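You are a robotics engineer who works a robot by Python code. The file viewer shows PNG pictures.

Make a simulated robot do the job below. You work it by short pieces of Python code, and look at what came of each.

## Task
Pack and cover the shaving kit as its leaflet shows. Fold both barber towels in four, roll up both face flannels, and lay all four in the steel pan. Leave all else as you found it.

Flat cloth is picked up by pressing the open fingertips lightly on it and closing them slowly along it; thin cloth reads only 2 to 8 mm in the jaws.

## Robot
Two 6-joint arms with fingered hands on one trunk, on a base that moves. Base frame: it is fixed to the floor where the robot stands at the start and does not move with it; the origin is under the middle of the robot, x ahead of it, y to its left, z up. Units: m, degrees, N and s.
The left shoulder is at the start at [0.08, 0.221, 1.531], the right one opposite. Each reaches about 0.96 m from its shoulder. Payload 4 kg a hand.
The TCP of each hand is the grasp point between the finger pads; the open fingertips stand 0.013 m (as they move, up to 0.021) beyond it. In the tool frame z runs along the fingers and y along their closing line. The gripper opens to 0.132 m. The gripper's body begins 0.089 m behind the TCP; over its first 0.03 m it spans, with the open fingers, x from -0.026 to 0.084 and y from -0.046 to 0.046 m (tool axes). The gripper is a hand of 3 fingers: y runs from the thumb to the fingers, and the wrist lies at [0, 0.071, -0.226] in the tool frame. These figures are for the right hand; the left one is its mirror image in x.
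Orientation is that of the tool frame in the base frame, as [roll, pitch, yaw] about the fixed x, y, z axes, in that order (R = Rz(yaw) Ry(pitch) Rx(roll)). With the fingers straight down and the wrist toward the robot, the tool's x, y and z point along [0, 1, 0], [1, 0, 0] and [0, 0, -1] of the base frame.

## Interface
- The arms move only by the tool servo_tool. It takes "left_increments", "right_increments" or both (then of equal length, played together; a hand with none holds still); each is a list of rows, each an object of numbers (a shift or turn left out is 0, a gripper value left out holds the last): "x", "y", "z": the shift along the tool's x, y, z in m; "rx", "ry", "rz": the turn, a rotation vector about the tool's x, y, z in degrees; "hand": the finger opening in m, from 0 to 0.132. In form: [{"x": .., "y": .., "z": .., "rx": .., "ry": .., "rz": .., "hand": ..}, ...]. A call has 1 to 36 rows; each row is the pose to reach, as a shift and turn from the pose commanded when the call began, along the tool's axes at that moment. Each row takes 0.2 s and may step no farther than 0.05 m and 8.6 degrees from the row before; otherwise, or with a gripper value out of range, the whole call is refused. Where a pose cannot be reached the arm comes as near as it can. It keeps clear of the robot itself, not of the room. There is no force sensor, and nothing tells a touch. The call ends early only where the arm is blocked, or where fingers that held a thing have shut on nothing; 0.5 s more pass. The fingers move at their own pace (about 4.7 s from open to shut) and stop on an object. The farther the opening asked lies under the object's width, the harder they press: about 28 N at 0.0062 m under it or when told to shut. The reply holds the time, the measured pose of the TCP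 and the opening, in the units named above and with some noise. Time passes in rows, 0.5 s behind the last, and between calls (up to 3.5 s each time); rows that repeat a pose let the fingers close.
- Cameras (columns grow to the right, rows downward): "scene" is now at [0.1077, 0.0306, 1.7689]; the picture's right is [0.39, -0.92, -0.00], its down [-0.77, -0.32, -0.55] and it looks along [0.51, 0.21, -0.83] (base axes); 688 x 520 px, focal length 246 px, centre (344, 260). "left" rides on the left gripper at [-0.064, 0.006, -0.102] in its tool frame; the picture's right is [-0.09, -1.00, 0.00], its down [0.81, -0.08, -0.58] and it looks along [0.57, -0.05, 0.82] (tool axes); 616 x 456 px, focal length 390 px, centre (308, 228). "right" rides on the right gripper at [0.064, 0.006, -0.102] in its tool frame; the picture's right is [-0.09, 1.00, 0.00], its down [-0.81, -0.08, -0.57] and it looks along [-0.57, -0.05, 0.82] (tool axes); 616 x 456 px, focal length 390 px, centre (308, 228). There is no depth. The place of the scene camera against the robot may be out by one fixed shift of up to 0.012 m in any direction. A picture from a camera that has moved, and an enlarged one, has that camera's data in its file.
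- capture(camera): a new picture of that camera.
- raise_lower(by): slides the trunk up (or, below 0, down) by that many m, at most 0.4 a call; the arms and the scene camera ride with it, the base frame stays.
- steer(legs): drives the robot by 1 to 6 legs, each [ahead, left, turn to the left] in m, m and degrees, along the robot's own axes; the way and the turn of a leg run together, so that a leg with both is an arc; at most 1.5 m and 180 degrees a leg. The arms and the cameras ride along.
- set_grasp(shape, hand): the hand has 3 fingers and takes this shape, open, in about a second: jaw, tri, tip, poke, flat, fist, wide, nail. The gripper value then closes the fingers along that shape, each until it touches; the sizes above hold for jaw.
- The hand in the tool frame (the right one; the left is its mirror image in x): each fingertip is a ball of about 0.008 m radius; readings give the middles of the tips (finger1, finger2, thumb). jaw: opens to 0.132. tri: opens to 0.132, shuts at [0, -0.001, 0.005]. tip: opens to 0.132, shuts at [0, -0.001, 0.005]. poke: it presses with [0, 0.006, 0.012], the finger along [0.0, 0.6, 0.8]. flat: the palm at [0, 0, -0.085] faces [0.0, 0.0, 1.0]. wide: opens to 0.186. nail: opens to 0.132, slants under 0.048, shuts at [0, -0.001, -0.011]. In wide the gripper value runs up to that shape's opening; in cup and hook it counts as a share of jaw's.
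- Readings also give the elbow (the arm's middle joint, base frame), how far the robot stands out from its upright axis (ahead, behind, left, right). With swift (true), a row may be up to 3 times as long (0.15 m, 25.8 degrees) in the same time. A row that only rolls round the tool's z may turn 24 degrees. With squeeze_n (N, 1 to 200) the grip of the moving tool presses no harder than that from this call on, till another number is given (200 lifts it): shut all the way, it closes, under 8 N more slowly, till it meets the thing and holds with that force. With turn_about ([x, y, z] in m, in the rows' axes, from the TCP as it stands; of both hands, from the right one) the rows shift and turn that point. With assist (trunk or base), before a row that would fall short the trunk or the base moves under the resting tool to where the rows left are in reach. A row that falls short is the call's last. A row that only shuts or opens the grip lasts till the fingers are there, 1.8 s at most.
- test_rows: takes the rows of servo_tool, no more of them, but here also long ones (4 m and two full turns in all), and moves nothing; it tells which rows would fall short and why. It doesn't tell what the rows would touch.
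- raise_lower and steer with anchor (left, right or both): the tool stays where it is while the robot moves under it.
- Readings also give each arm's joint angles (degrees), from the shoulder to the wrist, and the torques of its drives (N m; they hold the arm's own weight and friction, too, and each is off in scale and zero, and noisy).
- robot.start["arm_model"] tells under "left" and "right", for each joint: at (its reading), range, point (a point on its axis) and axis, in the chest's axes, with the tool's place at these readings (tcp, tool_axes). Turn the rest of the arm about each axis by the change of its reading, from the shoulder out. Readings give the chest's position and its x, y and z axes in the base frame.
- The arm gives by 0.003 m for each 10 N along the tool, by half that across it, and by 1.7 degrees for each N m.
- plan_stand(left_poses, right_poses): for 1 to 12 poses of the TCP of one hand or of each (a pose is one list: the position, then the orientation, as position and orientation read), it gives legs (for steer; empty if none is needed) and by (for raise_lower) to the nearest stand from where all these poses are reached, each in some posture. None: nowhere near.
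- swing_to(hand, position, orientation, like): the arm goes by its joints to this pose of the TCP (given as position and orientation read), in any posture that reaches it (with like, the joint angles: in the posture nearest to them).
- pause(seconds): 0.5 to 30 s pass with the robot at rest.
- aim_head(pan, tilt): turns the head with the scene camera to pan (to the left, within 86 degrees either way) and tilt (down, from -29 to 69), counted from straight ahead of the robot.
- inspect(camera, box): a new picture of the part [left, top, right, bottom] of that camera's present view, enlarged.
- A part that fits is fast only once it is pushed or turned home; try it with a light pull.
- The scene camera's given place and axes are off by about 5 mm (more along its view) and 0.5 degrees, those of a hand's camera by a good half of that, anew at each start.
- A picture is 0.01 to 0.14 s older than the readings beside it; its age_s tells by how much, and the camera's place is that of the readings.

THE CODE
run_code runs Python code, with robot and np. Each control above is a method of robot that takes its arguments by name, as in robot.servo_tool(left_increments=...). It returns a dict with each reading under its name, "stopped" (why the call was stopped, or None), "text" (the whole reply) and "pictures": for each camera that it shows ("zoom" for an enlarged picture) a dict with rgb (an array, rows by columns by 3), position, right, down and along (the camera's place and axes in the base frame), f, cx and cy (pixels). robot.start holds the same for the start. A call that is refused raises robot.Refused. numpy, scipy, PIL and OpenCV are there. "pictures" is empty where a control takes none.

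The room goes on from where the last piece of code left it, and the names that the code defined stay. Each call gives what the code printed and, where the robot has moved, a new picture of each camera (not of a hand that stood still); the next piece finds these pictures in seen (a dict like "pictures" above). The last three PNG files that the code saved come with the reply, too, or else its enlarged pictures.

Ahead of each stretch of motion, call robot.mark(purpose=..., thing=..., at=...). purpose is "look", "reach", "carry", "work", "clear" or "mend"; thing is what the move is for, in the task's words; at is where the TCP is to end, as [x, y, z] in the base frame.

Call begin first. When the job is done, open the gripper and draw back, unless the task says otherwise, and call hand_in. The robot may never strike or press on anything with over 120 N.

Request:
begin()

```text
The code runs in /workdir/runs/start0.
clock: 0.0
left_position: [0.4424, 0.5927, 0.9436]
left_orientation: [-179.9, 0.0, 90.0]
left_gripper_width: 0.132
left_shape: jaw
left_fingertips: [[-0.0119, 0.0742, 0.0057], [0.0114, 0.0735, 0.0043], [-0.0004, -0.0753, 0.004]]
left_joint angles: [40.8, 31.9, 0.0, 54.0, -27.7, -115.4, -46.2]
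left_joint torques: [1.49, 17.7, -0.83, 7.8, -0.37, -0.5, -0.07]
left_elbow: [0.254, 0.371, 1.233]
right_position: [0.4424, -0.5927, 0.9431]
right_orientation: [-179.9, 0.0, 90.0]
right_gripper_width: 0.132
right_shape: jaw
right_fingertips: [[0.0118, 0.0743, 0.0061], [-0.013, 0.0739, 0.0049], [-0.0004, -0.075, 0.0042]]
right_joint angles: [40.8, 31.9, 0.0, 53.9, -27.7, -115.3, -46.2]
right_joint torques: [1.66, 16.8, -1.05, 4.6, -0.3, -0.21, -0.09]
right_elbow: [0.254, -0.372, 1.233]
trunk travel left (down, up): [-0.784, 0.056]
robot x, y, heading: [0.0, -0.0014, 0.1]
stands out: [0.58, 0.29, 0.65, 0.65]
chest position: [0.004, 0.0, 1.5311]
chest axes: [[1.0, 0.0, -0.0026], [0.0, 1.0, 0.0], [0.0026, 0.0, 1.0]]
head pan, tilt: [22.7, 56.4]
at 0 s; pictures: scene, right, left
```

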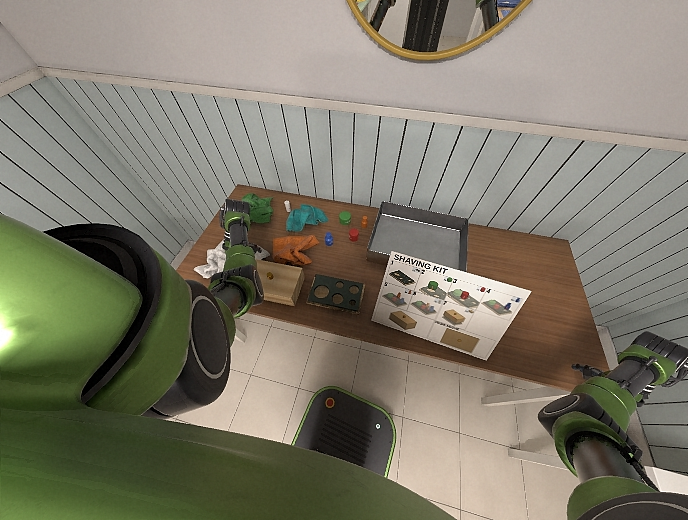

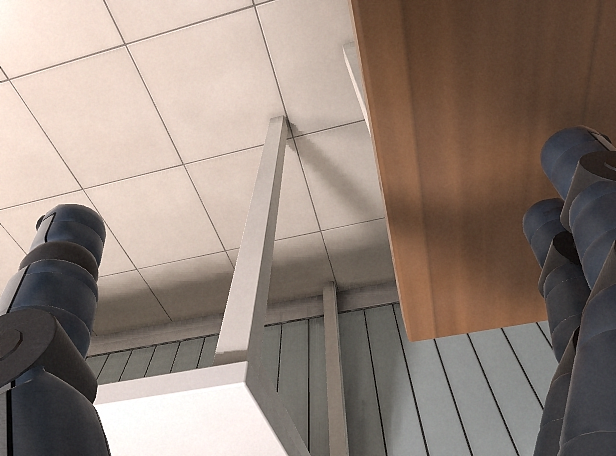

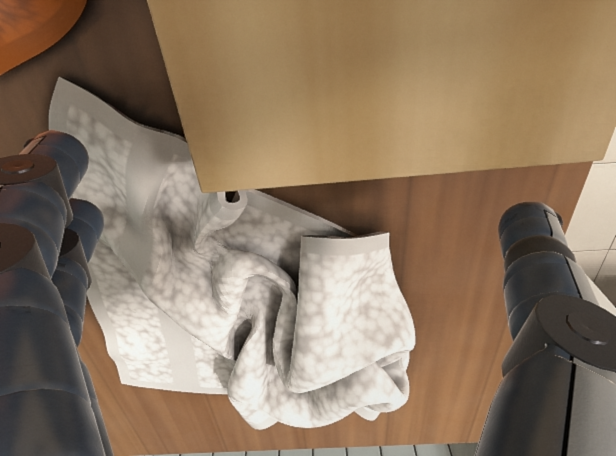

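```python
from PIL import Image
import json
def save(p,name):
    Image.fromarray(np.asarray(p['rgb']).astype(np.uint8)).save(name)
r=robot.inspect(camera='scene',box=[365,240,540,370]); save(r['pictures']['zoom'],'leaf.png')
r2=robot.inspect(camera='scene',box=[180,175,380,325]); save(r2['pictures']['zoom'],'left.png')
r3=robot.inspect(camera='scene',box=[360,190,480,280]); save(r3['pictures']['zoom'],'pan.png')
print(r['text'])
print(robot.start.keys())
print(robot.start['arm_model'])
for k,v in robot.start['pictures'].items(): print(k,{a:b for a,b in v.items() if a!='rgb'})
```

```text
3.93 times; it has an f, cx and cy of its own
dict_keys(['stopped', 'text', 'clock', 'left_position', 'left_orientation', 'left_gripper_width', 'left_shape', 'left_fingertips', 'left_joint angles', 'left_joint torques', 'left_elbow', 'right_position', 'right_orientation', 'right_gripper_width', 'right_shape', 'right_fingertips', 'right_joint angles', 'right_joint torques', 'right_elbow', 'trunk travel left (down, up)', 'robot x, y, heading', 'stands out', 'chest position', 'chest axes', 'head pan, tilt', 'pictures', 'arm_model'])
{'left': {'at': [40.81, 31.89, 0.0, 53.99, -27.74, -115.43, -46.21], 'range': [[-107.0, 107.0], [-66.0, 124.0], [0.0, 0.0], [2.0, 147.0], [-164.0, 164.0], [-115.0, 115.0], [-172.0, 172.0]], 'point': [[0.0757, 0.2208, 0.104], [0.076, 0.2208, 0.0003], [0.1212, 0.2596, -0.0951], [0.2511, 0.3713, -0.2975], [0.3318, 0.4409, -0.343], [0.5074, 0.5925, -0.3593], [0.4626, 0.5925, -0.413]], 'axis': [[-0.0026, 0.0, 1.0], [0.6535, -0.7569, 0.0017], [0.0, 0.0, 0.0], [0.6535, -0.7569, 0.0017], [-0.7552, -0.6518, 0.0699], [0.5543, -0.6918, -0.4629], [0.6404, -0.0008, 0.768]], 'slides': [False, False, False, False, False, False, False], 'tcp': [0.4374, 0.5927, -0.5851], 'tool_axes':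 [[0.0002, 1.0, 0.0008], [1.0, -0.0002, 0.0031], [0.0031, 0.0008, -1.0]]}, 'right': {'at': [40.83, 31.91, 0.0, 53.89, -27.66, -115.34, -46.2], 'range': [[-107.0, 107.0], [-66.0, 124.0], [0.0, 0.0], [2.0, 147.0], [-164.0, 164.0], [-115.0, 115.0], [-172.0, 172.0]], 'point': [[0.0757, -0.2209, 0.1039], [0.076, -0.2209, 0.0003], [0.1212, -0.2597, -0.095], [0.2511, -0.3715, -0.2975], [0.3317, -0.4411, -0.3431], [0.5073, -0.5927, -0.3597], [0.4625, -0.5927, -0.4135]], 'axis': [[0.0026, 0.0, -1.0], [-0.6539, -0.7566, -0.0017], [0.0, 0.0, 0.0], [-0.6539, -0.7566, -0.0017], [0.7548, -0.6521, -0.0712], [-0.5547, -0.6924, 0.4615], [-0.6396, 0.0001, -0.7687]], 'slides': [False, False, False, False, False, False, False], 'tcp': [0.4375, -0.5927, -0.5856], 'tool_axes': [[-0.0002, 1.0, 0.0003], [1.0, 0.0002, 0.0041], [0.0041, 0.0003, -1.0]]}}
scene {'position': array([0.1077, 0.0306, 1.7689]), 'right': array([ 0.3859, -0.9225, -0.001 ]), 'down': array([-0.7699, -0.3215, -0.5513]), 'along': array([ 0.5083,  0.2135, -0.8343]), 'f': 246.1, 'cx': 344.0, 'cy': 260.0, 'age_s': 0.029}
right {'position': array([ 0.4486, -0.5296,  1.0449]), 'right': array([ 0.9957, -0.0929, -0.0012]), 'down': array([-0.0753, -0.8148,  0.5748]), 'along': array([-0.0544, -0.5723, -0.8183]), 'f': 390.0, 'cx': 308.0, 'cy': 228.0, 'age_s': 0.024}
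left {'position': array([0.4484, 0.5289, 1.045 ]), 'right': array([-0.9957, -0.092 ,  0.0021]), 'down': array([-0.0741,  0.8139,  0.5762]), 'along': array([-0.0547,  0.5736, -0.8173]), 'f': 390.0, 'cx': 308.0, 'cy': 228.0, 'age_s': 0.037}
at 0 s; pictures: leaf.png, left.png, pan.png
```

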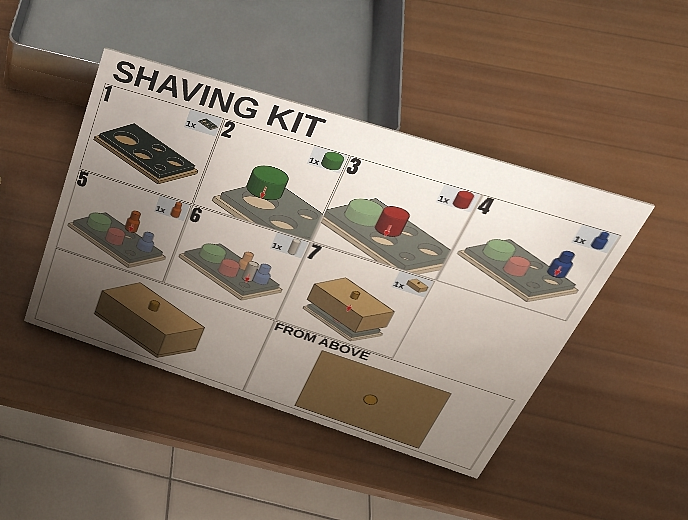

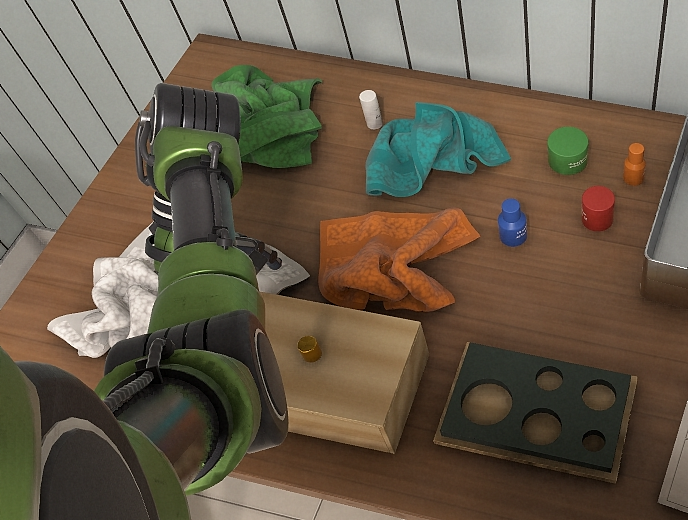

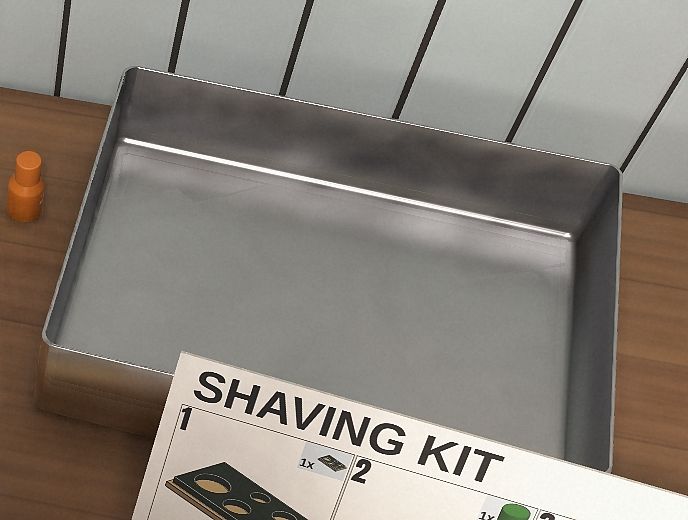

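```python
r=robot.inspect(camera='scene',box=[378,255,468,323]); save(r['pictures']['zoom'],'a.png')
r=robot.inspect(camera='scene',box=[440,275,530,343]); save(r['pictures']['zoom'],'b.png')
r=robot.inspect(camera='scene',box=[285,255,375,323]); save(r['pictures']['zoom'],'c.png')
print({a:b for a,b in r['pictures']['zoom'].items() if a!='rgb'})
```

```text
{'position': array([0.1077, 0.0306, 1.7689]), 'right': array([ 0.3859, -0.9225, -0.001 ]), 'down': array([-0.7699, -0.3215, -0.5513]), 'along': array([ 0.5083,  0.2135, -0.8343]), 'f': 1881.5, 'cx': 451.0, 'cy': 38.3, 'age_s': 0.029}
at 0 s; pictures: a.png, b.png, c.png
```

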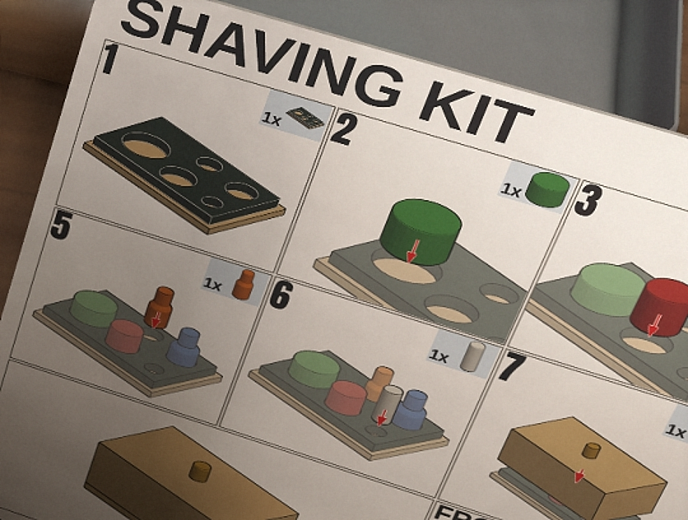

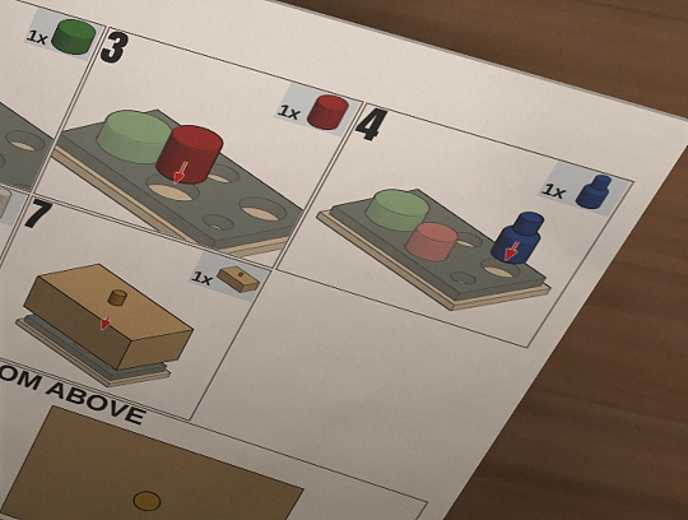

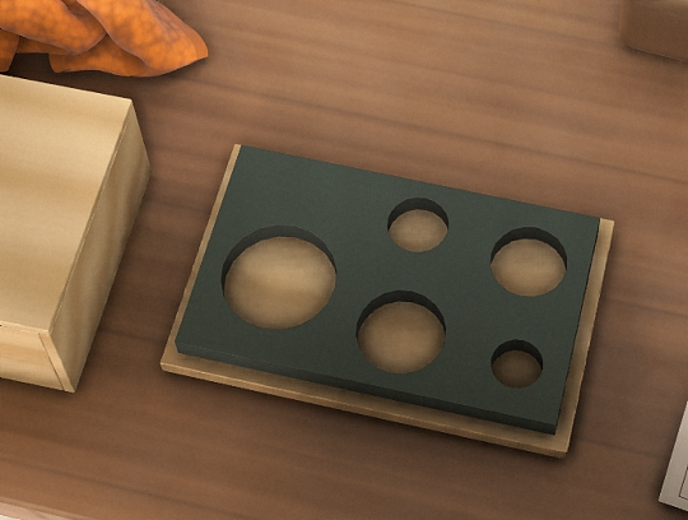

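```python
import cv2
from scipy.spatial.transform import Rotation as Rot
np.set_printoptions(precision=4,suppress=True,linewidth=150)
def ray(p,u,v):
    d=np.array(p['along'])+np.array(p['right'])*(u-p['cx'])/p['f']+np.array(p['down'])*(v-p['cy'])/p['f']
    return np.array(p['position'],float),d/np.linalg.norm(d)
def onz(p,u,v,z):
    o,d=ray(p,u,v); return o+d*(z-o[2])/d[2]
def proj(p,X):
    d=np.array(X,float)-np.array(p['position']); z=d@np.array(p['along'])
    return np.stack([p['cx']+p['f']*(d@np.array(p['right']))/z,p['cy']+p['f']*(d@np.array(p['down']))/z],-1)
def tri(*obs):
    A=np.zeros((3,3));b=np.zeros(3);rs=[]
    for p,u,v in obs:
        o,d=ray(p,u,v);M=np.eye(3)-np.outer(d,d);A+=M;b+=M@o;rs.append((o,M))
    X=np.linalg.solve(A,b)
    return X,[round(float(np.linalg.norm(M@(X-o))),4) for o,M in rs]
S0=robot.start['pictures']; ZL=r2['pictures']['zoom']; ZP=r3['pictures']['zoom']; ZT=r['pictures']['zoom']
print(tri((S0['left'],59,77),(ZL,310,277)))
for z in (0.70,0.72,0.74,0.76,0.78,0.8):
    print(z,'near edge scene',onz(S0['scene'],300,325,z),onz(S0['scene'],560,388,z),' right cam',onz(S0['right'],409,341,z),onz(S0['right'],360,40,z),'left cam',onz(S0['left'],590,170,z))
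r=robot.inspect(camera='scene',box=[500,200,688,420]); save(r['pictures']['zoom'],'a.png'); ZR=r['pictures']['zoom']
r=robot.inspect(camera='scene',box=[180,230,270,298]); save(r['pictures']['zoom'],'b.png'); ZW=r['pictures']['zoom']
r=robot.inspect(camera='scene',box=[280,190,375,262]); save(r['pictures']['zoom'],'c.png'); ZI=r['pictures']['zoom']
```

```text
(array([0.5679, 0.591 , 0.8412]), [0.0002, 0.0002])
0.7 near edge scene [0.3651 0.3508 0.7   ] [ 0.5332 -0.6967  0.7   ]  right cam [ 0.5447 -0.9699  0.7   ] [ 0.4847 -0.59    0.7   ] left cam [0.1561 0.6766 0.7   ]
0.72 near edge scene [0.3603 0.3448 0.72  ] [ 0.5252 -0.6831  0.72  ]  right cam [ 0.5391 -0.9444  0.72  ] [ 0.4826 -0.5865  0.72  ] left cam [0.1731 0.6681 0.72  ]
0.74 near edge scene [0.3555 0.3388 0.74  ] [ 0.5172 -0.6695  0.74  ]  right cam [ 0.5335 -0.9188  0.74  ] [ 0.4805 -0.583   0.74  ] left cam [0.19   0.6595 0.74  ]
0.76 near edge scene [0.3507 0.3329 0.76  ] [ 0.5093 -0.6559  0.76  ]  right cam [ 0.528  -0.8933  0.76  ] [ 0.4784 -0.5795  0.76  ] left cam [0.207  0.6509 0.76  ]
0.78 near edge scene [0.3459 0.3269 0.78  ] [ 0.5013 -0.6423  0.78  ]  right cam [ 0.5224 -0.8678  0.78  ] [ 0.4763 -0.576   0.78  ] left cam [0.2239 0.6424 0.78  ]
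0.8 near edge scene [0.3411 0.3209 0.8   ] [ 0.4934 -0.6287  0.8   ]  right cam [ 0.5168 -0.8422  0.8   ] [ 0.4742 -0.5725  0.8   ] left cam [0.2409 0.6338 0.8   ]
at 0 s; pictures: a.png, b.png, c.png
```

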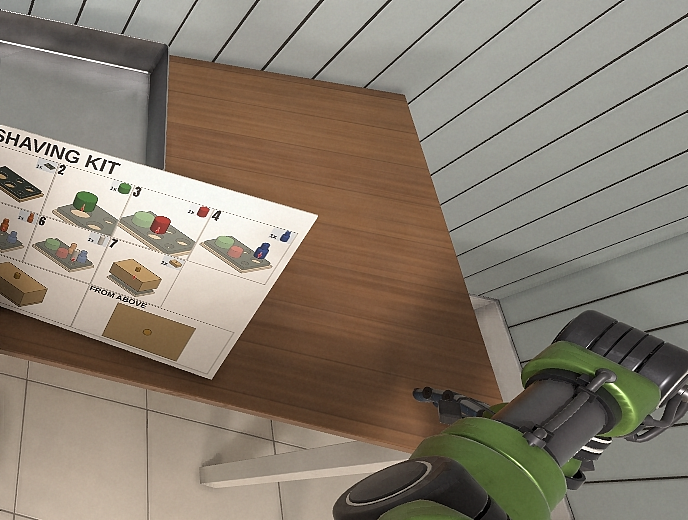

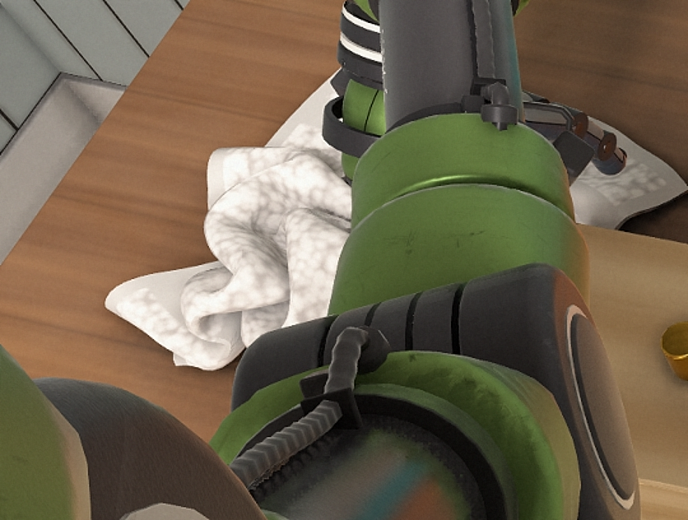

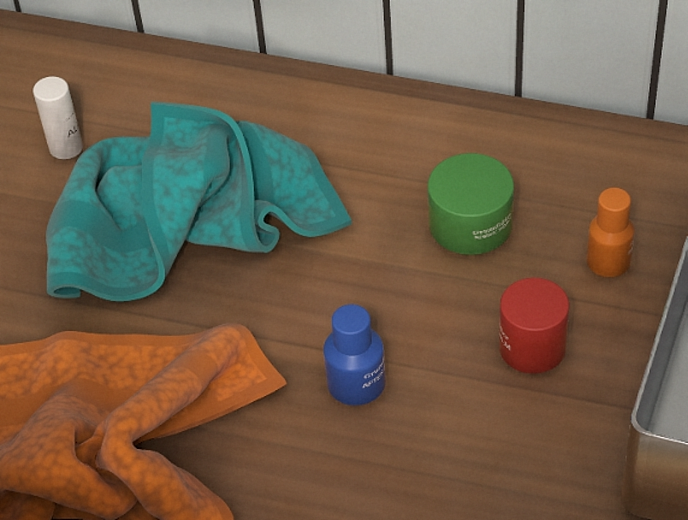

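```python
TZ=0.838
def ortho(ps,x0,x1,y0,y1,z,res=0.001,grid=0.05,name=None):
    # image: up=+x, left=+y
    xs=np.arange(x1,x0,-res); ys=np.arange(y1,y0,-res)
    X,Y=np.meshgrid(xs,ys,indexing='ij'); P=np.stack([X,Y,np.full_like(X,z)],-1)
    out=np.zeros(X.shape+(3,),np.uint8)
    for p in ps:
        uv=proj(p,P).astype(np.float32); im=np.asarray(p['rgb']).astype(np.uint8)
        m=(uv[...,0]>=0)&(uv[...,0]<=im.shape[1]-1)&(uv[...,1]>=0)&(uv[...,1]<=im.shape[0]-1)&((P-np.array(p['position']))@np.array(p['along'])>0)
        w=cv2.remap(im,uv[...,0],uv[...,1],cv2.INTER_CUBIC); out[m]=w[m]
    if grid:
        ov=out.copy()
        for x in np.arange(np.ceil(x0/grid)*grid,x1,grid):
            r_=int(round((x1-x)/res)); cv2.line(ov,(0,r_),(out.shape[1],r_),(255,255,0),1)
        for y in np.arange(np.ceil(y0/grid)*grid,y1,grid):
            c=int(round((y1-y)/res)); cv2.line(ov,(c,0),(c,out.shape[0]),(255,255,0),1)
        out=cv2.addWeighted(ov,0.3,out,0.7,0)
        for x in np.arange(np.ceil(x0/grid)*grid,x1,grid):
            r_=int(round((x1-x)/res)); cv2.putText(out,'%.2f'%x,(2,r_-2),cv2.FONT_HERSHEY_SIMPLEX,0.4,(255,255,255),1)
        for y in np.arange(np.ceil(y0/grid)*grid,y1,grid):
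            c=int(round((y1-y)/res)); cv2.putText(out,'%.2f'%y,(c+2,12),cv2.FONT_HERSHEY_SIMPLEX,0.4,(255,255,255),1)
    if name: Image.fromarray(out).save(name)
    return out
def zoom(box,cam='scene',name=None):
    p=robot.inspect(camera=cam,box=[float(b) for b in box])['pictures']['zoom']
    if name: save(p,name)
    return p
ps=[S0['scene'],ZR,zoom([330,190,540,370]),ZL]
ortho(ps,0.2,1.05,-0.9,1.0,TZ,res=0.0013,grid=0.1,name='o.png')
ortho([S0['scene'],ZL,ZI,ZT],0.25,0.95,-0.05,0.9,TZ,res=0.0009,grid=0.05,name='o2.png')
```

```text
at 0 s; pictures: o.png, o2.png
```

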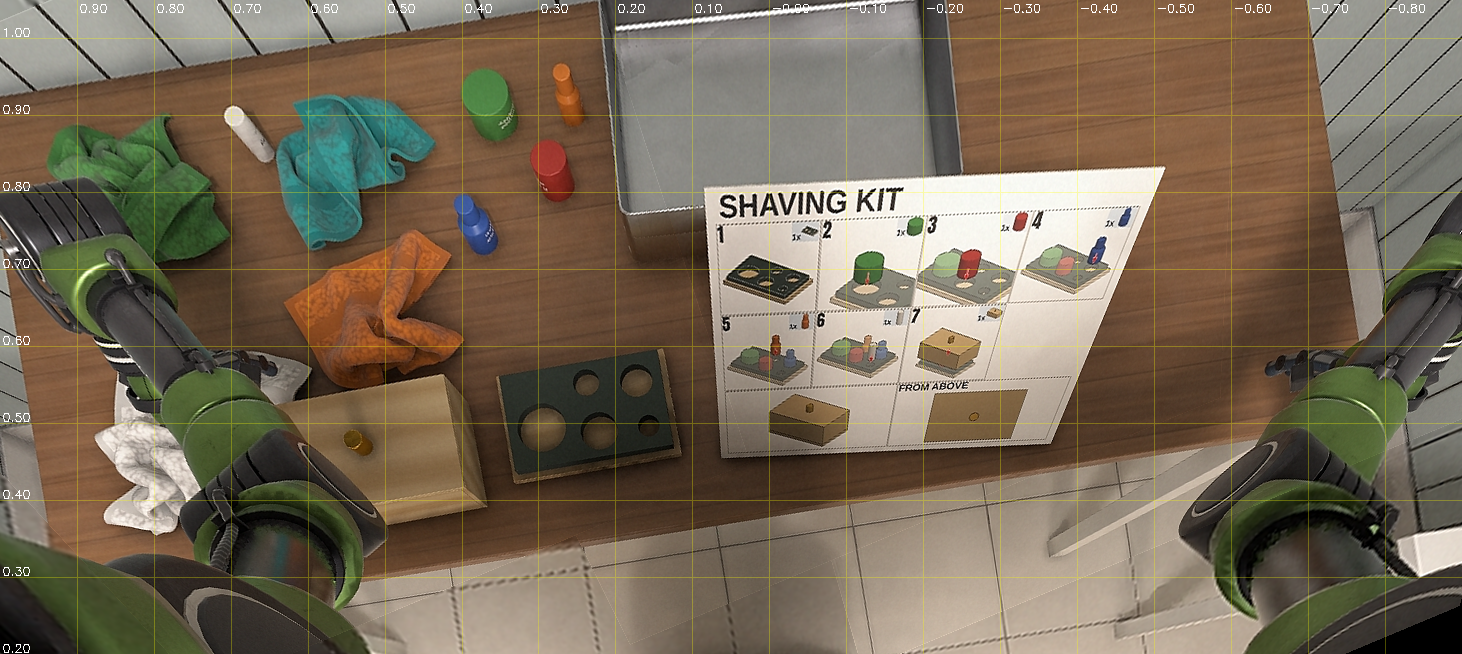

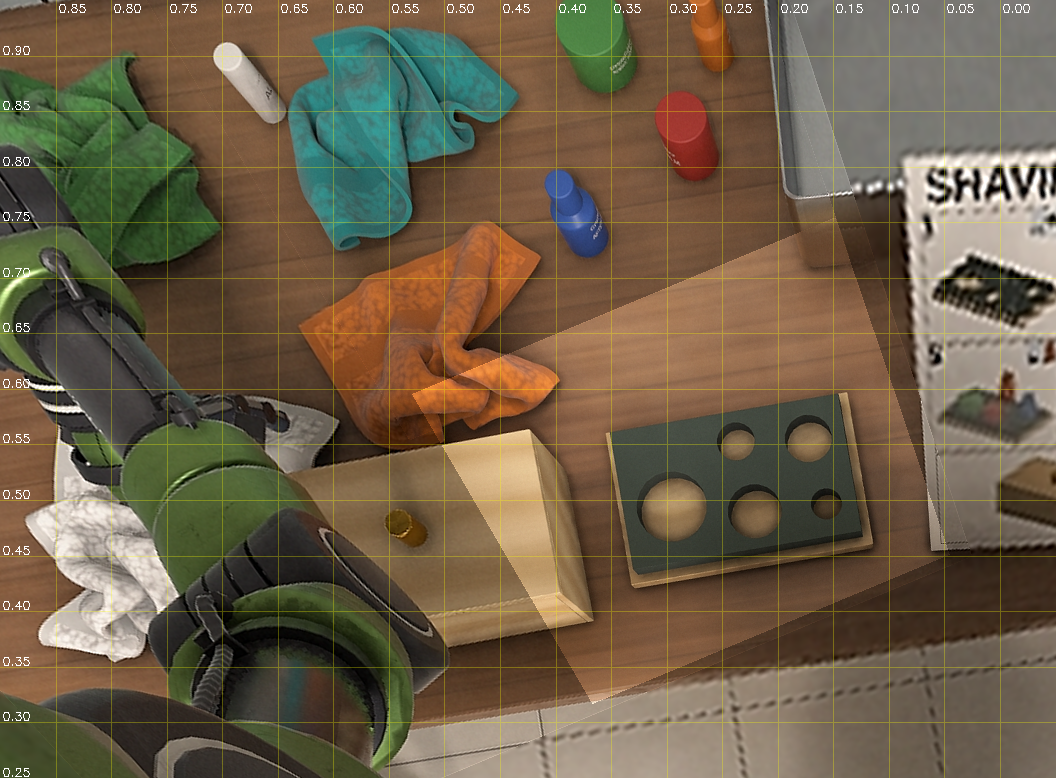

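```python
import time
from scipy.optimize import least_squares
AM=robot.start['arm_model']
IDX=[0,1,3,4,5,6]
def rv(a,t):
    a=np.asarray(a,float);K=np.array([[0,-a[2],a[1]],[a[2],0,-a[0]],[-a[1],a[0],0]])
    return np.eye(3)+np.sin(t)*K+(1-np.cos(t))*K@K
ARM={}
for h in ('left','right'):
    m=AM[h]; ax=np.array(m['axis'])[IDX]; ax/=np.linalg.norm(ax,axis=1)[:,None]
    Rt=np.array(m['tool_axes']).T; U,_,Vt=np.linalg.svd(Rt)
    ARM[h]=dict(at=np.array(m['at'])[IDX],rng=np.array(m['range'])[IDX],pt=np.array(m['point'])[IDX],ax=ax,tcp=np.array(m['tcp']),R=U@Vt)
def fk(h,q,full=False):
    A=ARM[h];R=np.eye(3);t=np.zeros(3);pts=[];axs=[]
    for i in range(6):
        pts.append(R@A['pt'][i]+t);axs.append(R@A['ax'][i])
        Ri=rv(A['ax'][i],np.radians(q[i]-A['at'][i]))
        t=R@(A['pt'][i]-Ri@A['pt'][i])+t;R=R@Ri
    p=R@A['tcp']+t
    return (p,R@A['R'],np.array(pts),np.array(axs)) if full else (p,R@A['R'])
def ik_local(h,p,R,q0,it=60):
    A=ARM[h];q=np.array(q0,float)
    for k in range(it):
        pp,RR,pts,axs=fk(h,q,True)
        e=np.r_[p-pp,0.3*Rot.from_matrix(R@RR.T).as_rotvec()]
        if np.linalg.norm(e)<2e-4: break
        J=np.r_[np.cross(axs,pp-pts).T,0.3*axs.T]
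        dq=J.T@np.linalg.solve(J@J.T+1e-4*np.eye(6),e)
        m=np.abs(dq).max()
        if m>0.3: dq*=0.3/m
        q=np.clip(q+np.degrees(dq),A['rng'][:,0],A['rng'][:,1])
    return q,float(np.linalg.norm(e))
def ik_all(h,p,R):
    sols=[]
    for q5,q6,q7 in [(0,-60,0),(0,60,0),(0,60,150),(0,60,-150),(0,-60,150),(0,-60,-150),(120,60,0),(-120,60,0),(120,-60,0),(-120,-60,0),(90,60,90),(-90,60,-90),(90,-60,-90),(-90,-60,90)]:
        q,e=ik_local(h,p,R,[10,30,70,q5,q6,q7])
        if e<1e-3 and not any(np.abs(q-s).max()<3 for s in sols): sols.append(q)
    return sols
def RPY(o): return Rot.from_euler('xyz',o,degrees=True).as_matrix()
def rpy(R): return Rot.from_matrix(R).as_euler('xyz',degrees=True)
def Rz(a): return rv([0,0,1],np.radians(a))
def Rx(a): return rv([1,0,0],np.radians(a))
def Ry(a): return rv([0,1,0],np.radians(a))
def down(a):
    "fingers straight down; a = heading of tool y (thumb->fingers)"
    return Rz(a)@np.array([[0,1,0],[1,0,0],[0,0,-1.]]).T
for ch in (1.53,1.35):
  for P in ([0.35,0.15,0.86],[0.65,0.15,0.86]):
    for a in range(-180,180,45):
        print(ch,P,a,[np.round(s).astype(int).tolist() for s in ik_all('left',np.array(P)-[0,0,ch],down(a))])
for z in (0.2,0.3): print(onz(S0['scene'],345,388,z))
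print('leg',onz(S0['scene'],240,342,0))
```

```text
1.53 [0.35, 0.15, 0.86] -180 [[-19, -24, 106, 162, 45, 28], [-19, -24, 106, -17, -45, -152]]
1.53 [0.35, 0.15, 0.86] -135 [[-28, -18, 102, -40, -74, -99], [-28, -18, 102, 140, 74, 81]]
1.53 [0.35, 0.15, 0.86] -90 [[-27, -10, 95, -36, -103, -65], [-27, -10, 95, 144, 103, 115]]
1.53 [0.35, 0.15, 0.86] -45 []
1.53 [0.35, 0.15, 0.86] 0 []
1.53 [0.35, 0.15, 0.86] 45 [[-4, -8, 93, 31, -111, 53], [-4, -8, 93, -149, 111, -127]]
1.53 [0.35, 0.15, 0.86] 90 [[0, -15, 99, 40, -85, 86], [0, -15, 99, -140, 85, -94]]
1.53 [0.35, 0.15, 0.86] 135 [[-5, -23, 105, 31, -54, 128], [-5, -23, 105, -149, 54, -52]]
1.53 [0.65, 0.15, 0.86] -180 [[-8, 23, 53, -8, -37, -167]]
1.53 [0.65, 0.15, 0.86] -135 [[-13, 31, 41, -41, -56, -103], [-13, 31, 41, 139, 56, 77]]
1.53 [0.65, 0.15, 0.86] -90 []
1.53 [0.65, 0.15, 0.86] -45 []
1.53 [0.65, 0.15, 0.86] 0 []
1.53 [0.65, 0.15, 0.86] 45 []
1.53 [0.65, 0.15, 0.86] 90 []
1.53 [0.65, 0.15, 0.86] 135 [[-2, 27, 47, 36, -49, 119], [-2, 27, 47, -144, 49, -61]]
1.35 [0.35, 0.15, 0.86] -180 [[-19, -24, 136, -13, -74, -161]]
1.35 [0.35, 0.15, 0.86] -135 [[-28, -17, 131, -38, -98, -118], [-28, -17, 131, 142, 98, 62]]
1.35 [0.35, 0.15, 0.86] -90 []
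1.35 [0.35, 0.15, 0.86] -45 []
1.35 [0.35, 0.15, 0.86] 0 []
1.35 [0.35, 0.15, 0.86] 45 []
1.35 [0.35, 0.15, 0.86] 90 [[0, -14, 129, 43, -109, 106], [0, -14, 128, -137, 109, -74]]
1.35 [0.35, 0.15, 0.86] 135 [[-5, -22, 135, 25, -81, 143], [-5, -22, 135, -155, 81, -37]]
1.35 [0.65, 0.15, 0.86] -180 [[-8, 21, 87, -5, -69, -172]]
1.35 [0.65, 0.15, 0.86] -135 [[-13, 26, 80, -33, -83, -125], [-13, 26, 80, 147, 83, 55]]
1.35 [0.65, 0.15, 0.86] -90 [[-14, 35, 64, -40, -106, -86], [-14, 35, 64, 140, 106, 94]]
1.35 [0.65, 0.15, 0.86] -45 []
1.35 [0.65, 0.15, 0.86] 0 []
1.35 [0.65, 0.15, 0.86] 45 []
1.35 [0.65, 0.15, 0.86] 90 [[0, 32, 70, 41, -99, 98], [0, 32, 70, -139, 99, -82]]
1.35 [0.65, 0.15, 0.86] 135 [[-2, 24, 83, 27, -77, 138], [-2, 24, 83, -153, 77, -42]]
[0.2609 0.0901 0.2   ]
[0.2511 0.0863 0.3   ]
leg [0.2619 0.8932 0.    ]
at 0 s; pictures: none, as the robot has not moved
```

```python
TH=9.1; B2T=Rz(-TH); T2B=Rz(TH)
def camT(p):
    q=dict(p)
    for k in ('position','right','down','along'): q[k]=B2T@np.array(p[k],float)
    return q
ST={}; CMD={}; WID={'left':0.132,'right':0.132}
def upd(r):
    for k,v in r.items():
        if k not in('pictures',): ST[k]=v
def meas(h): return B2T@np.array(ST[h+'_position']),B2T@RPY(ST[h+'_orientation'])
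def sync(hs=('left','right')):
    for h in hs: CMD[h]=meas(h)
def chest(): return B2T@np.array(ST['chest position']),B2T@np.array(ST['chest axes']).T
def qnow(h): return np.array(ST[h+'_joint angles'])[IDX]
upd(robot.start); sync()
def mark(purpose,thing,at): robot.mark(purpose=purpose,thing=thing,at=[float(x) for x in T2B@np.array(at,float)])
def slerp(R0,R1,t): return Rot.from_rotvec(t*Rot.from_matrix(R1@R0.T).as_rotvec()).as_matrix()@R0
def ang(R0,R1): return np.degrees(np.linalg.norm(Rot.from_matrix(R1@R0.T).as_rotvec()))
def W(L=None,R=None,wl=None,wr=None,v=0.04,om=7.5,b=0.0,n=0):
    "waypoint: L/R = (p,Rot) or p; v m/row; b blend radius at this waypoint; n min rows"
    return dict(left=L,right=R,wleft=wl,wright=wr,v=v,om=om,b=b,n=n)
def plan(wps,start=None):
    hs=[h for h in('left','right') if any(w[h] is not None or w['w'+h] is not None for w in wps)]
    cur={h:((start or CMD)[h][0].copy(),(start or CMD)[h][1].copy(),WID[h]) for h in hs}
    K=[cur];T=[0.];Bl=[0.]
    for w in wps:
        nx={};dt=max(w['n'],1e-3);dist=1e-9
        for h in hs:
            p,R,wd=K[-1][h];t=w[h]
            if t is not None:
                if isinstance(t,tuple): p2=p if t[0] is None else np.array(t[0],float);R2=t[1]
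                else: p2=np.array(t,float);R2=R
            else: p2,R2=p,R
            nx[h]=(p2,R2,wd if w['w'+h] is None else w['w'+h])
            d=np.linalg.norm(p2-p);dist=max(dist,d)
            dt=max(dt,d/w['v'],ang(R,R2)/w['om'])
        K.append(nx);T.append(T[-1]+dt);Bl.append(w['b']/w['v'])
    # keep unblended waypoints on whole rows
    T=np.array(T);last=0
    for i in range(1,len(T)):
        if Bl[i]==0 or i==len(T)-1:
            span=T[i]-T[last];new=max(1,np.ceil(span-1e-6));off=new-span
            T[last+1:i+1]=T[last]+(T[last+1:i+1]-T[last])*new/span;T[i+1:]+=off;last=i
    def lin(h,t):
        i=int(np.clip(np.searchsorted(T,t)-1,0,len(T)-2));s=np.clip((t-T[i])/(T[i+1]-T[i]),0,1)
        a,b=K[i][h],K[i+1][h]
        return a[0]+s*(b[0]-a[0]),slerp(a[1],b[1],s),a[2]+s*(b[2]-a[2])
    def at(h,t):
        for i in range(1,len(T)-1):
            if Bl[i]>0:
                r0=min(Bl[i],(T[i]-T[i-1])/2);r1=min(Bl[i],(T[i+1]-T[i])/2)
                if T[i]-r0<t<T[i]+r1:
                    s=(t-T[i]+r0)/(r0+r1);a=lin(h,T[i]-r0);m=K[i][h];c=lin(h,T[i]+r1)
                    return (1-s)**2*a[0]+2*s*(1-s)*m[0]+s*s*c[0],slerp(slerp(a[1],m[1],s),slerp(m[1],c[1],s),s),lin(h,t)[2]
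        return lin(h,t)
    N=int(round(T[-1]))
    return {h:[at(h,t) for t in range(1,N+1)] for h in hs}
# leaflet (table frame) as a point cloud for clearance tests
LF=[B2T@np.array(c) for c in ([0.455,0.063,0.838],[0.47,-0.365,0.838],[0.626,-0.359,1.102],[0.608,0.069,1.102])]
LFP=np.array([(1-s)*((1-t)*LF[0]+t*LF[1])+s*((1-t)*LF[3]+t*LF[2]) for s in np.linspace(0,1,16) for t in np.linspace(0,1,22)])
def spheres(h,q,C,w):
    p,R,pts,axs=fk(h,q,True);c,Rc=C
    p=c+Rc@p;R=Rc@R;pts=c+pts@Rc.T;sx=1 if h=='right' else -1
    S=[(pts[1]+(pts[2]-pts[1])*t,0.065) for t in np.linspace(0.3,1,5)]+[(pts[2]+(pts[4]-pts[2])*t,0.055) for t in np.linspace(0.15,1,7)]
    S+=[(p+R@np.array(o),r_) for o,r_ in [([0,0.045,-0.195],0.05),([0,0.01,-0.155],0.048),([0,0,-0.115],0.046),([sx*0.064,0.006,-0.11],0.027),
        ([0,w/2+0.012,-0.06],0.025),([0,-w/2-0.012,-0.06],0.018),([0,w/2+0.008,-0.025],0.022),([0,-w/2-0.008,-0.025],0.013)]]
    return np.array([s[0] for s in S]),np.array([s[1] for s in S])
def check(pl,C=None,q0=None,verbose=True):
    C=C or chest();ok=True;sp={};qe={}
    for h,rows in pl.items():
        q=qnow(h) if q0 is None else np.array(q0[h],float);Q=[];E=[];dl=9;dt=9;sp[h]=[]
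        for p,R,w in rows:
            q,e=ik_local(h,C[1].T@(p-C[0]),C[1].T@R,q);Q.append(q);E.append(e)
            c,r_=spheres(h,q,C,w);sp[h].append((c,r_))
            dl=min(dl,(np.linalg.norm(c[:,None]-LFP[None],axis=2).min(1)-r_).min());dt=min(dt,(c[:-4,2]-r_[:-4]).min()-TZ)
        Q=np.array(Q);E=np.array(E);qe[h]=Q[-1]
        if E.max()>0.003: ok=False
        if verbose: print(h,'rows',len(rows),'ikerr %.4f@%d'%(E.max(),E.argmax()),'qmin',Q.min(0).round().astype(int),'qmax',Q.max(0).round().astype(int),'dq',np.abs(np.diff(Q,axis=0)).max().round() if len(Q)>1 else 0,'leaf %.3f tab %.3f'%(dl,dt))
    n=len(next(iter(pl.values())))
    for h in('left','right'):
        if h not in sp: sp[h]=[spheres(h,qnow(h) if q0 is None or h not in q0 else q0[h],C,WID[h])]*n
    d=min((np.linalg.norm(a[0][:,None]-b[0][None],axis=2)-a[1][:,None]-b[1][None]).min() for a,b in zip(sp['left'],sp['right']))
    if verbose: print('arm-arm %.3f'%d)
    check.q=qe
    return ok
PICS={}
def report(hs=('left','right')):
    for h in hs:
        p,R=meas(h);print(h,'p',p,'err mm',((p-CMD[h][0])*1000).round(1),'deg %.1f'%ang(R,CMD[h][1]),'w',ST[h+'_gripper_width'],'q',qnow(h).round().astype(int))
def run(pl,quiet=False,**kw):
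    n=len(next(iter(pl.values())));k=int(np.ceil(n/36));sz=int(np.ceil(n/k))
    for s in range(0,n,sz):
        args={}
        for h,rows in pl.items():
            p0,R0=CMD[h];o=[]
            for p,R,w in rows[s:s+sz]:
                d=R0.T@(p-p0);r_=np.degrees(Rot.from_matrix(R0.T@R).as_rotvec())
                o.append(dict(x=float(d[0]),y=float(d[1]),z=float(d[2]),rx=float(r_[0]),ry=float(r_[1]),rz=float(r_[2]),hand=float(np.clip(w,0,WMAX[h]))))
            args[h+'_increments']=o
        r=robot.servo_tool(**args,**kw);upd(r)
        for c,p in r['pictures'].items(): PICS[c]=camT(p)
        for h,rows in pl.items():
            p,R,w=rows[s:s+sz][-1];CMD[h]=(p.copy(),R.copy());WID[h]=w
        if r['stopped']:
            print('STOPPED',r['stopped']);print(r['text']);report(pl.keys());sync(pl.keys());return False
    if not quiet: report(pl.keys())
    return True
WMAX={'left':0.132,'right':0.132}
def go(wps,force=False,quiet=False,**kw):
    pl=plan(wps)
    if not check(pl,verbose=not quiet) and not force:
        check(pl);raise RuntimeError('IK fails')
    return run(pl,quiet=quiet,**kw)
def zoomT(box,cam='scene',name=None): return camT(zoom(box,cam,name))
def cap(cam,name=None):
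    p=robot.capture(camera=cam)['pictures'][cam]
    if name: save(p,name)
    return camT(p)
# first move: lift and turn both hands (robot axes = base axes now)
wp=[W(L=B2T@[0.4424,0.5927,1.02],R=B2T@[0.43,-0.5927,1.02],b=0.04),
    W(L=(B2T@[0.40,0.52,1.13],B2T@down(-50)),R=(B2T@[0.36,-0.48,1.16],B2T@down(60)),b=0.04),
    W(L=(B2T@[0.36,0.48,1.17],B2T@down(-100)),R=(B2T@[0.40,-0.30,1.22],B2T@down(130)),wr=0.10,wl=0.07)]
check(plan(wp))
print('walls',[B2T@onz(S0['scene'],u,v,0) for u,v in[(183,252),(172,268)]],B2T@onz(S0['scene'],237,184,TZ),B2T@onz(S0['scene'],569,240,TZ))
```

```text
left rows 20 ikerr 0.0844@2 qmin [  33    6   61  -48 -115 -151] qmax [  41   31  133  -28 -106  -50] dq 8.0 leaf 0.394 tab 0.209
right rows 20 ikerr 0.0899@2 qmin [   5    6   63  -50 -115 -158] qmax [  41   31  145  -30 -115  -50] dq 9.0 leaf 0.192 tab 0.209
arm-arm 0.327
walls [array([ 0.9964,  1.6886, -0.    ]), array([0.8278, 1.682 , 0.    ])] [1.0705 0.8737 0.838 ] [ 1.0729 -0.861   0.838 ]
at 0 s; pictures: none, as the robot has not moved
```

```python
def solve(h,p,R,q0=None,C=None):
    C=C or chest();return ik_local(h,C[1].T@(np.array(p)-C[0]),C[1].T@R,qnow(h) if q0 is None else q0,it=150)
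def fkT(h,q,C=None):
    C=C or chest();p,R=fk(h,q);return C[0]+C[1]@p,C[1]@R
def jwps(tg,n=12,w=None,v=0.04):
    "joint-space line to the joint targets tg, as blended waypoints"
    out=[];w=w or {}
    q0={h:solve(h,*CMD[h])[0] for h in tg}
    for i in range(1,n+1):
        s=i/n;d={h:fkT(h,q0[h]+(np.array(tg[h])-q0[h])*s) for h in tg}
        ww={h:WID[h]+(w[h]-WID[h])*s for h in w}
        out.append(W(L=d.get('left'),R=d.get('right'),wl=ww.get('left'),wr=ww.get('right'),b=0.02 if i<n else 0,v=v))
    return out
qr,e1=solve('right',B2T@[0.46,-0.27,1.19],B2T@Ry(-35)@down(125),[10,10,110,-30,-80,-130])
ql,e2=solve('left',B2T@[0.36,0.55,1.15],B2T@Rz(45)@Ry(-25)@down(-115),[40,10,110,-30,-80,-130])
print(qr,e1,ql,e2)
wp=jwps({'left':ql,'right':qr},w={'right':0.10})
pl=plan(wp);check(pl)
for h in pl: print(h,np.array([T2B@r_[0] for r_ in pl[h]])[::2])
```

```text
[  -2.2915  -16.2983  146.3085  -35.4197  -73.5069 -119.6729] 2.404140869035135e-05 [  39.5801   -2.6286  131.8591  -39.3485  -88.2555 -114.9053] 2.4640238174539046e-06
left rows 18 ikerr 0.0000@1 qmin [  40   -3   57  -39 -114 -115] qmax [ 41  31 132 -28 -88 -50] dq 5.0 leaf 0.407 tab 0.179
right rows 18 ikerr 0.0000@1 qmin [  -2  -16   58  -35 -113 -120] qmax [ 38  30 146 -28 -74 -50] dq 6.0 leaf 0.010 tab 0.175
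arm-arm 0.317
left [[0.4463 0.5936 0.9478]
 [0.4516 0.594  0.9586]
 [0.4528 0.5926 0.9733]
 [0.45   0.5896 0.9915]
 [0.4433 0.5852 1.0128]
 [0.4324 0.5795 1.0374]
 [0.4172 0.5726 1.0653]
 [0.3977 0.5645 1.0964]
 [0.3736 0.5551 1.1313]]
right [[ 0.4603 -0.577   0.9441]
 [ 0.4915 -0.5427  0.9503]
 [ 0.5143 -0.5044  0.963 ]
 [ 0.5283 -0.4639  0.9817]
 [ 0.5339 -0.4227  1.0059]
 [ 0.5308 -0.3825  1.0359]
 [ 0.5195 -0.3449  1.0719]
 [ 0.5009 -0.3109  1.1139]
 [ 0.475  -0.2824  1.163 ]]
at 0 s; pictures: none, as the robot has not moved
```

```python
def jwps(tg,n=14,w=None,v=0.04,via=None,last_b=0):
    out=[];w=w or {};via=via or {}
    q0={h:solve(h,*CMD[h])[0] for h in tg}
    for i in range(1,n+1):
        s=i/n;d={}
        for h in tg:
            a,c=q0[h],np.array(tg[h],float);m=np.array(via[h],float) if h in via else (a+c)/2
            d[h]=fkT(h,(1-s)**2*a+2*s*(1-s)*m+s*s*c)
        ww={h:WID[h]+(w[h]-WID[h])*s for h in w}
        out.append(W(L=d.get('left'),R=d.get('right'),wl=ww.get('left'),wr=ww.get('right'),b=0.02 if i<n else last_b,v=v))
    return out
qr,e1=solve('right',B2T@[0.47,-0.27,1.20],B2T@Ry(-35)@down(125),[10,10,110,-30,-80,-130])
wp=jwps({'left':ql,'right':qr},w={'right':0.10},via={'right':[32,-5,125,-32,-90,-85]})
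pl=plan(wp);ok=check(pl)
print(np.array([T2B@r_[0] for r_ in pl['right']])[::2])
```

```text
left rows 18 ikerr 0.0000@1 qmin [  40   -3   57  -39 -114 -115] qmax [ 41  31 132 -28 -88 -50] dq 5.0 leaf 0.407 tab 0.179
right rows 18 ikerr 0.0000@1 qmin [  -2  -13   61  -35 -112 -121] qmax [ 40  28 146 -28 -76 -50] dq 7.0 leaf 0.077 tab 0.177
arm-arm 0.317
[[ 0.4526 -0.5859  0.9459]
 [ 0.4698 -0.5657  0.9602]
 [ 0.4821 -0.537   0.9846]
 [ 0.4895 -0.5018  1.0157]
 [ 0.4925 -0.4624  1.0504]
 [ 0.4915 -0.4204  1.0863]
 [ 0.4875 -0.3775  1.1216]
 [ 0.4814 -0.3345  1.1551]
 [ 0.4739 -0.2915  1.1858]]
at 0 s; pictures: none, as the robot has not moved
```

```python
t0=time.time()
mark('reach','green jar of the shaving kit',pl['right'][-1][0])
run(pl)
mark('reach','green jar of the shaving kit',[0.67,0.13,1.20])
r=robot.steer(legs=[[0.168,0.416,9.1]]);upd(r);sync();print(r['text'])
print(time.time()-t0)
```

```text
left p [0.4411 0.486  1.1503] err mm [-1.3 -0.2  0.3] deg 0.2 w 0.132 q [  40   -3  132  -39  -88 -115]
right p [ 0.4198 -0.3409  1.2011] err mm [-1.6  0.1  1.1] deg 0.2 w 0.1 q [  -2  -14  147  -35  -76 -122]
clock: 8.3
left_position: [0.4058, 1.0252, 1.1493]
left_orientation: [-168.8, -22.5, 26.8]
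left_gripper_width: 0.132
left_shape: jaw
left_fingertips: [[-0.0119, 0.0742, 0.0057], [0.0114, 0.0735, 0.0043], [-0.0004, -0.0753, 0.004]]
left_joint angles: [39.7, -3.0, 0.0, 132.3, -39.4, -88.3, -114.9]
left_joint torques: [1.23, 6.8, -0.67, 8.01, -0.25, 0.46, -0.01]
left_elbow: [0.193, 0.67, 1.155]
right_position: [0.6396, 0.2321, 1.201]
right_orientation: [-158.3, 27.8, -130.8]
right_gripper_width: 0.1
right_shape: jaw
right_fingertips: [[0.0116, 0.0582, 0.0044], [-0.0119, 0.0579, 0.0051], [-0.0001, -0.0589, 0.005]]
right_joint angles: [-2.1, -13.6, 0.0, 146.6, -34.8, -76.0, -121.6]
right_joint torques: [2.04, 2.77, -0.87, 4.83, -0.41, 0.93, 0.02]
right_elbow: [0.198, 0.2101, 1.158]
trunk travel left (down, up): [-0.784, 0.056]
robot x, y, heading: [0.1325, 0.4246, 8.7]
stands out: [0.52, 0.29, 0.64, 0.34]
chest position: [0.1371, 0.4285, 1.5311]
chest axes: [[0.9882, 0.1529, -0.0015], [-0.1529, 0.9882, -0.0014], [0.0013, 0.0016, 1.0]]
head pan, tilt: [22.7, 56.4]
3.4065170288085938
at 8 s; pictures: scene, right, left
```

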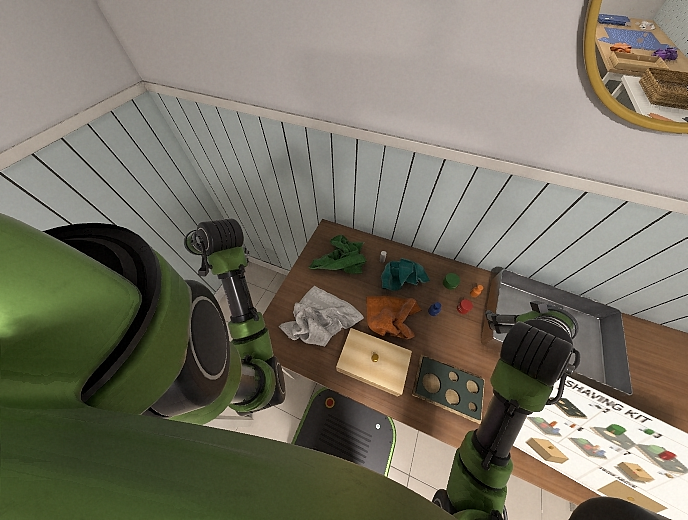

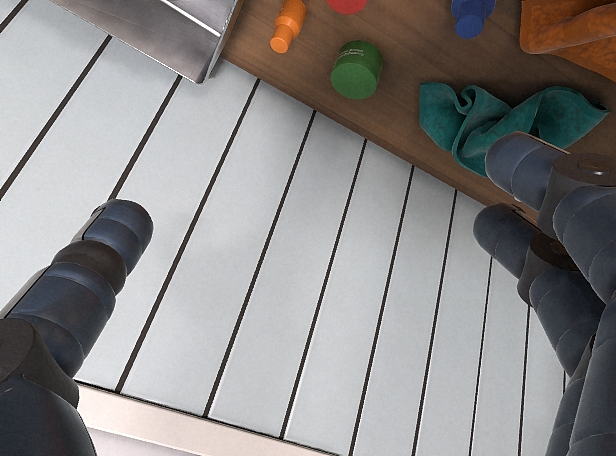

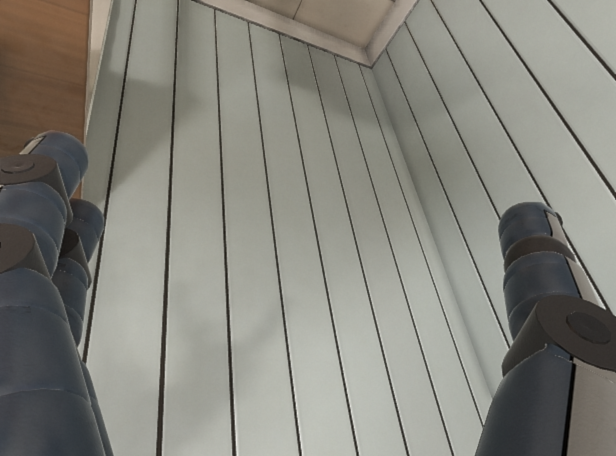

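```python
V1={'items':zoomT([415,255,505,323]),'tray':zoomT([405,345,505,421]),'cover':zoomT([325,315,435,398]),'rh':camT(seen['right'])}
V0={'items':camT(ZI),'tray':camT(ZT),'left':camT(ZL),'pan':camT(ZP)}
mark('reach','green jar of the shaving kit',[0.67,0.13,1.08])
r=robot.raise_lower(by=-0.12);upd(r)
r=robot.aim_head(pan=0,tilt=62);upd(r);sync();report()
print(chest())
SC=cap('scene','a.png')
```

```text
left p [0.5623 0.9468 1.0303] err mm [0. 0. 0.] deg 0.0 w 0.132 q [  40   -3  132  -39  -88 -115]
right p [0.6675 0.1262 1.0809] err mm [0. 0. 0.] deg 0.0 w 0.1 q [  -2  -14  147  -35  -76 -122]
(array([0.2025, 0.3998, 1.4113]), array([[ 1.    ,  0.0054,  0.0012],
       [-0.0054,  1.    ,  0.0004],
       [-0.0011, -0.0004,  1.    ]]))
at 12 s; pictures: scene, right, left, a.png
```

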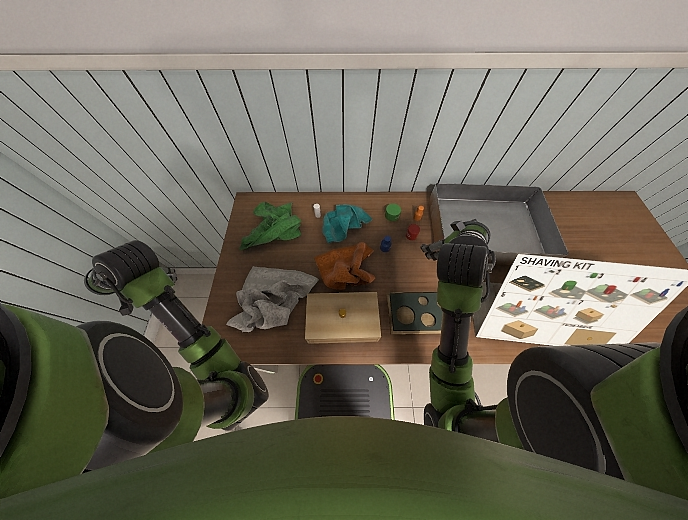

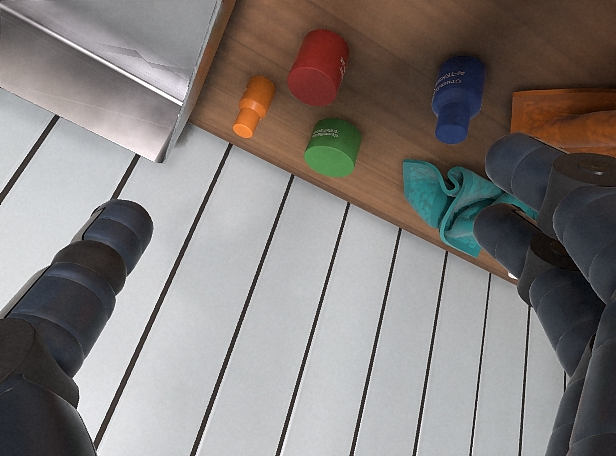

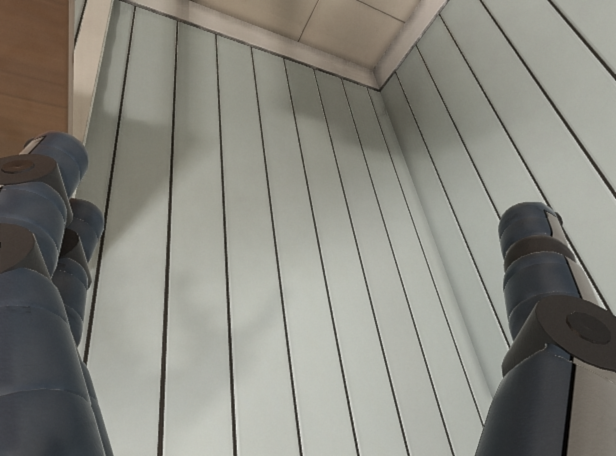

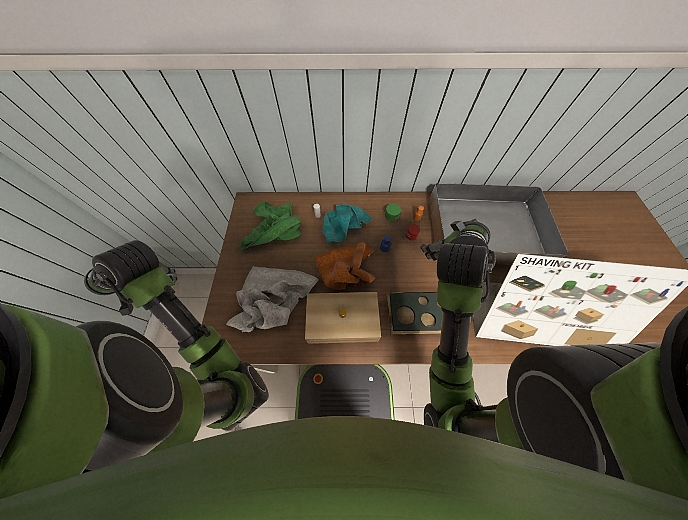

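```python
V2={'items':zoomT([340,190,440,266],name='a.png'),'tray':zoomT([366,275,466,351],name='b.png'),'cover':zoomT([295,280,395,356]),'rh':camT(seen['right']),
    'cloth':zoomT([215,190,415,341],name='c.png'),'white':zoomT([280,185,380,261])}
```

```text
at 12 s; pictures: a.png, b.png, c.png
```

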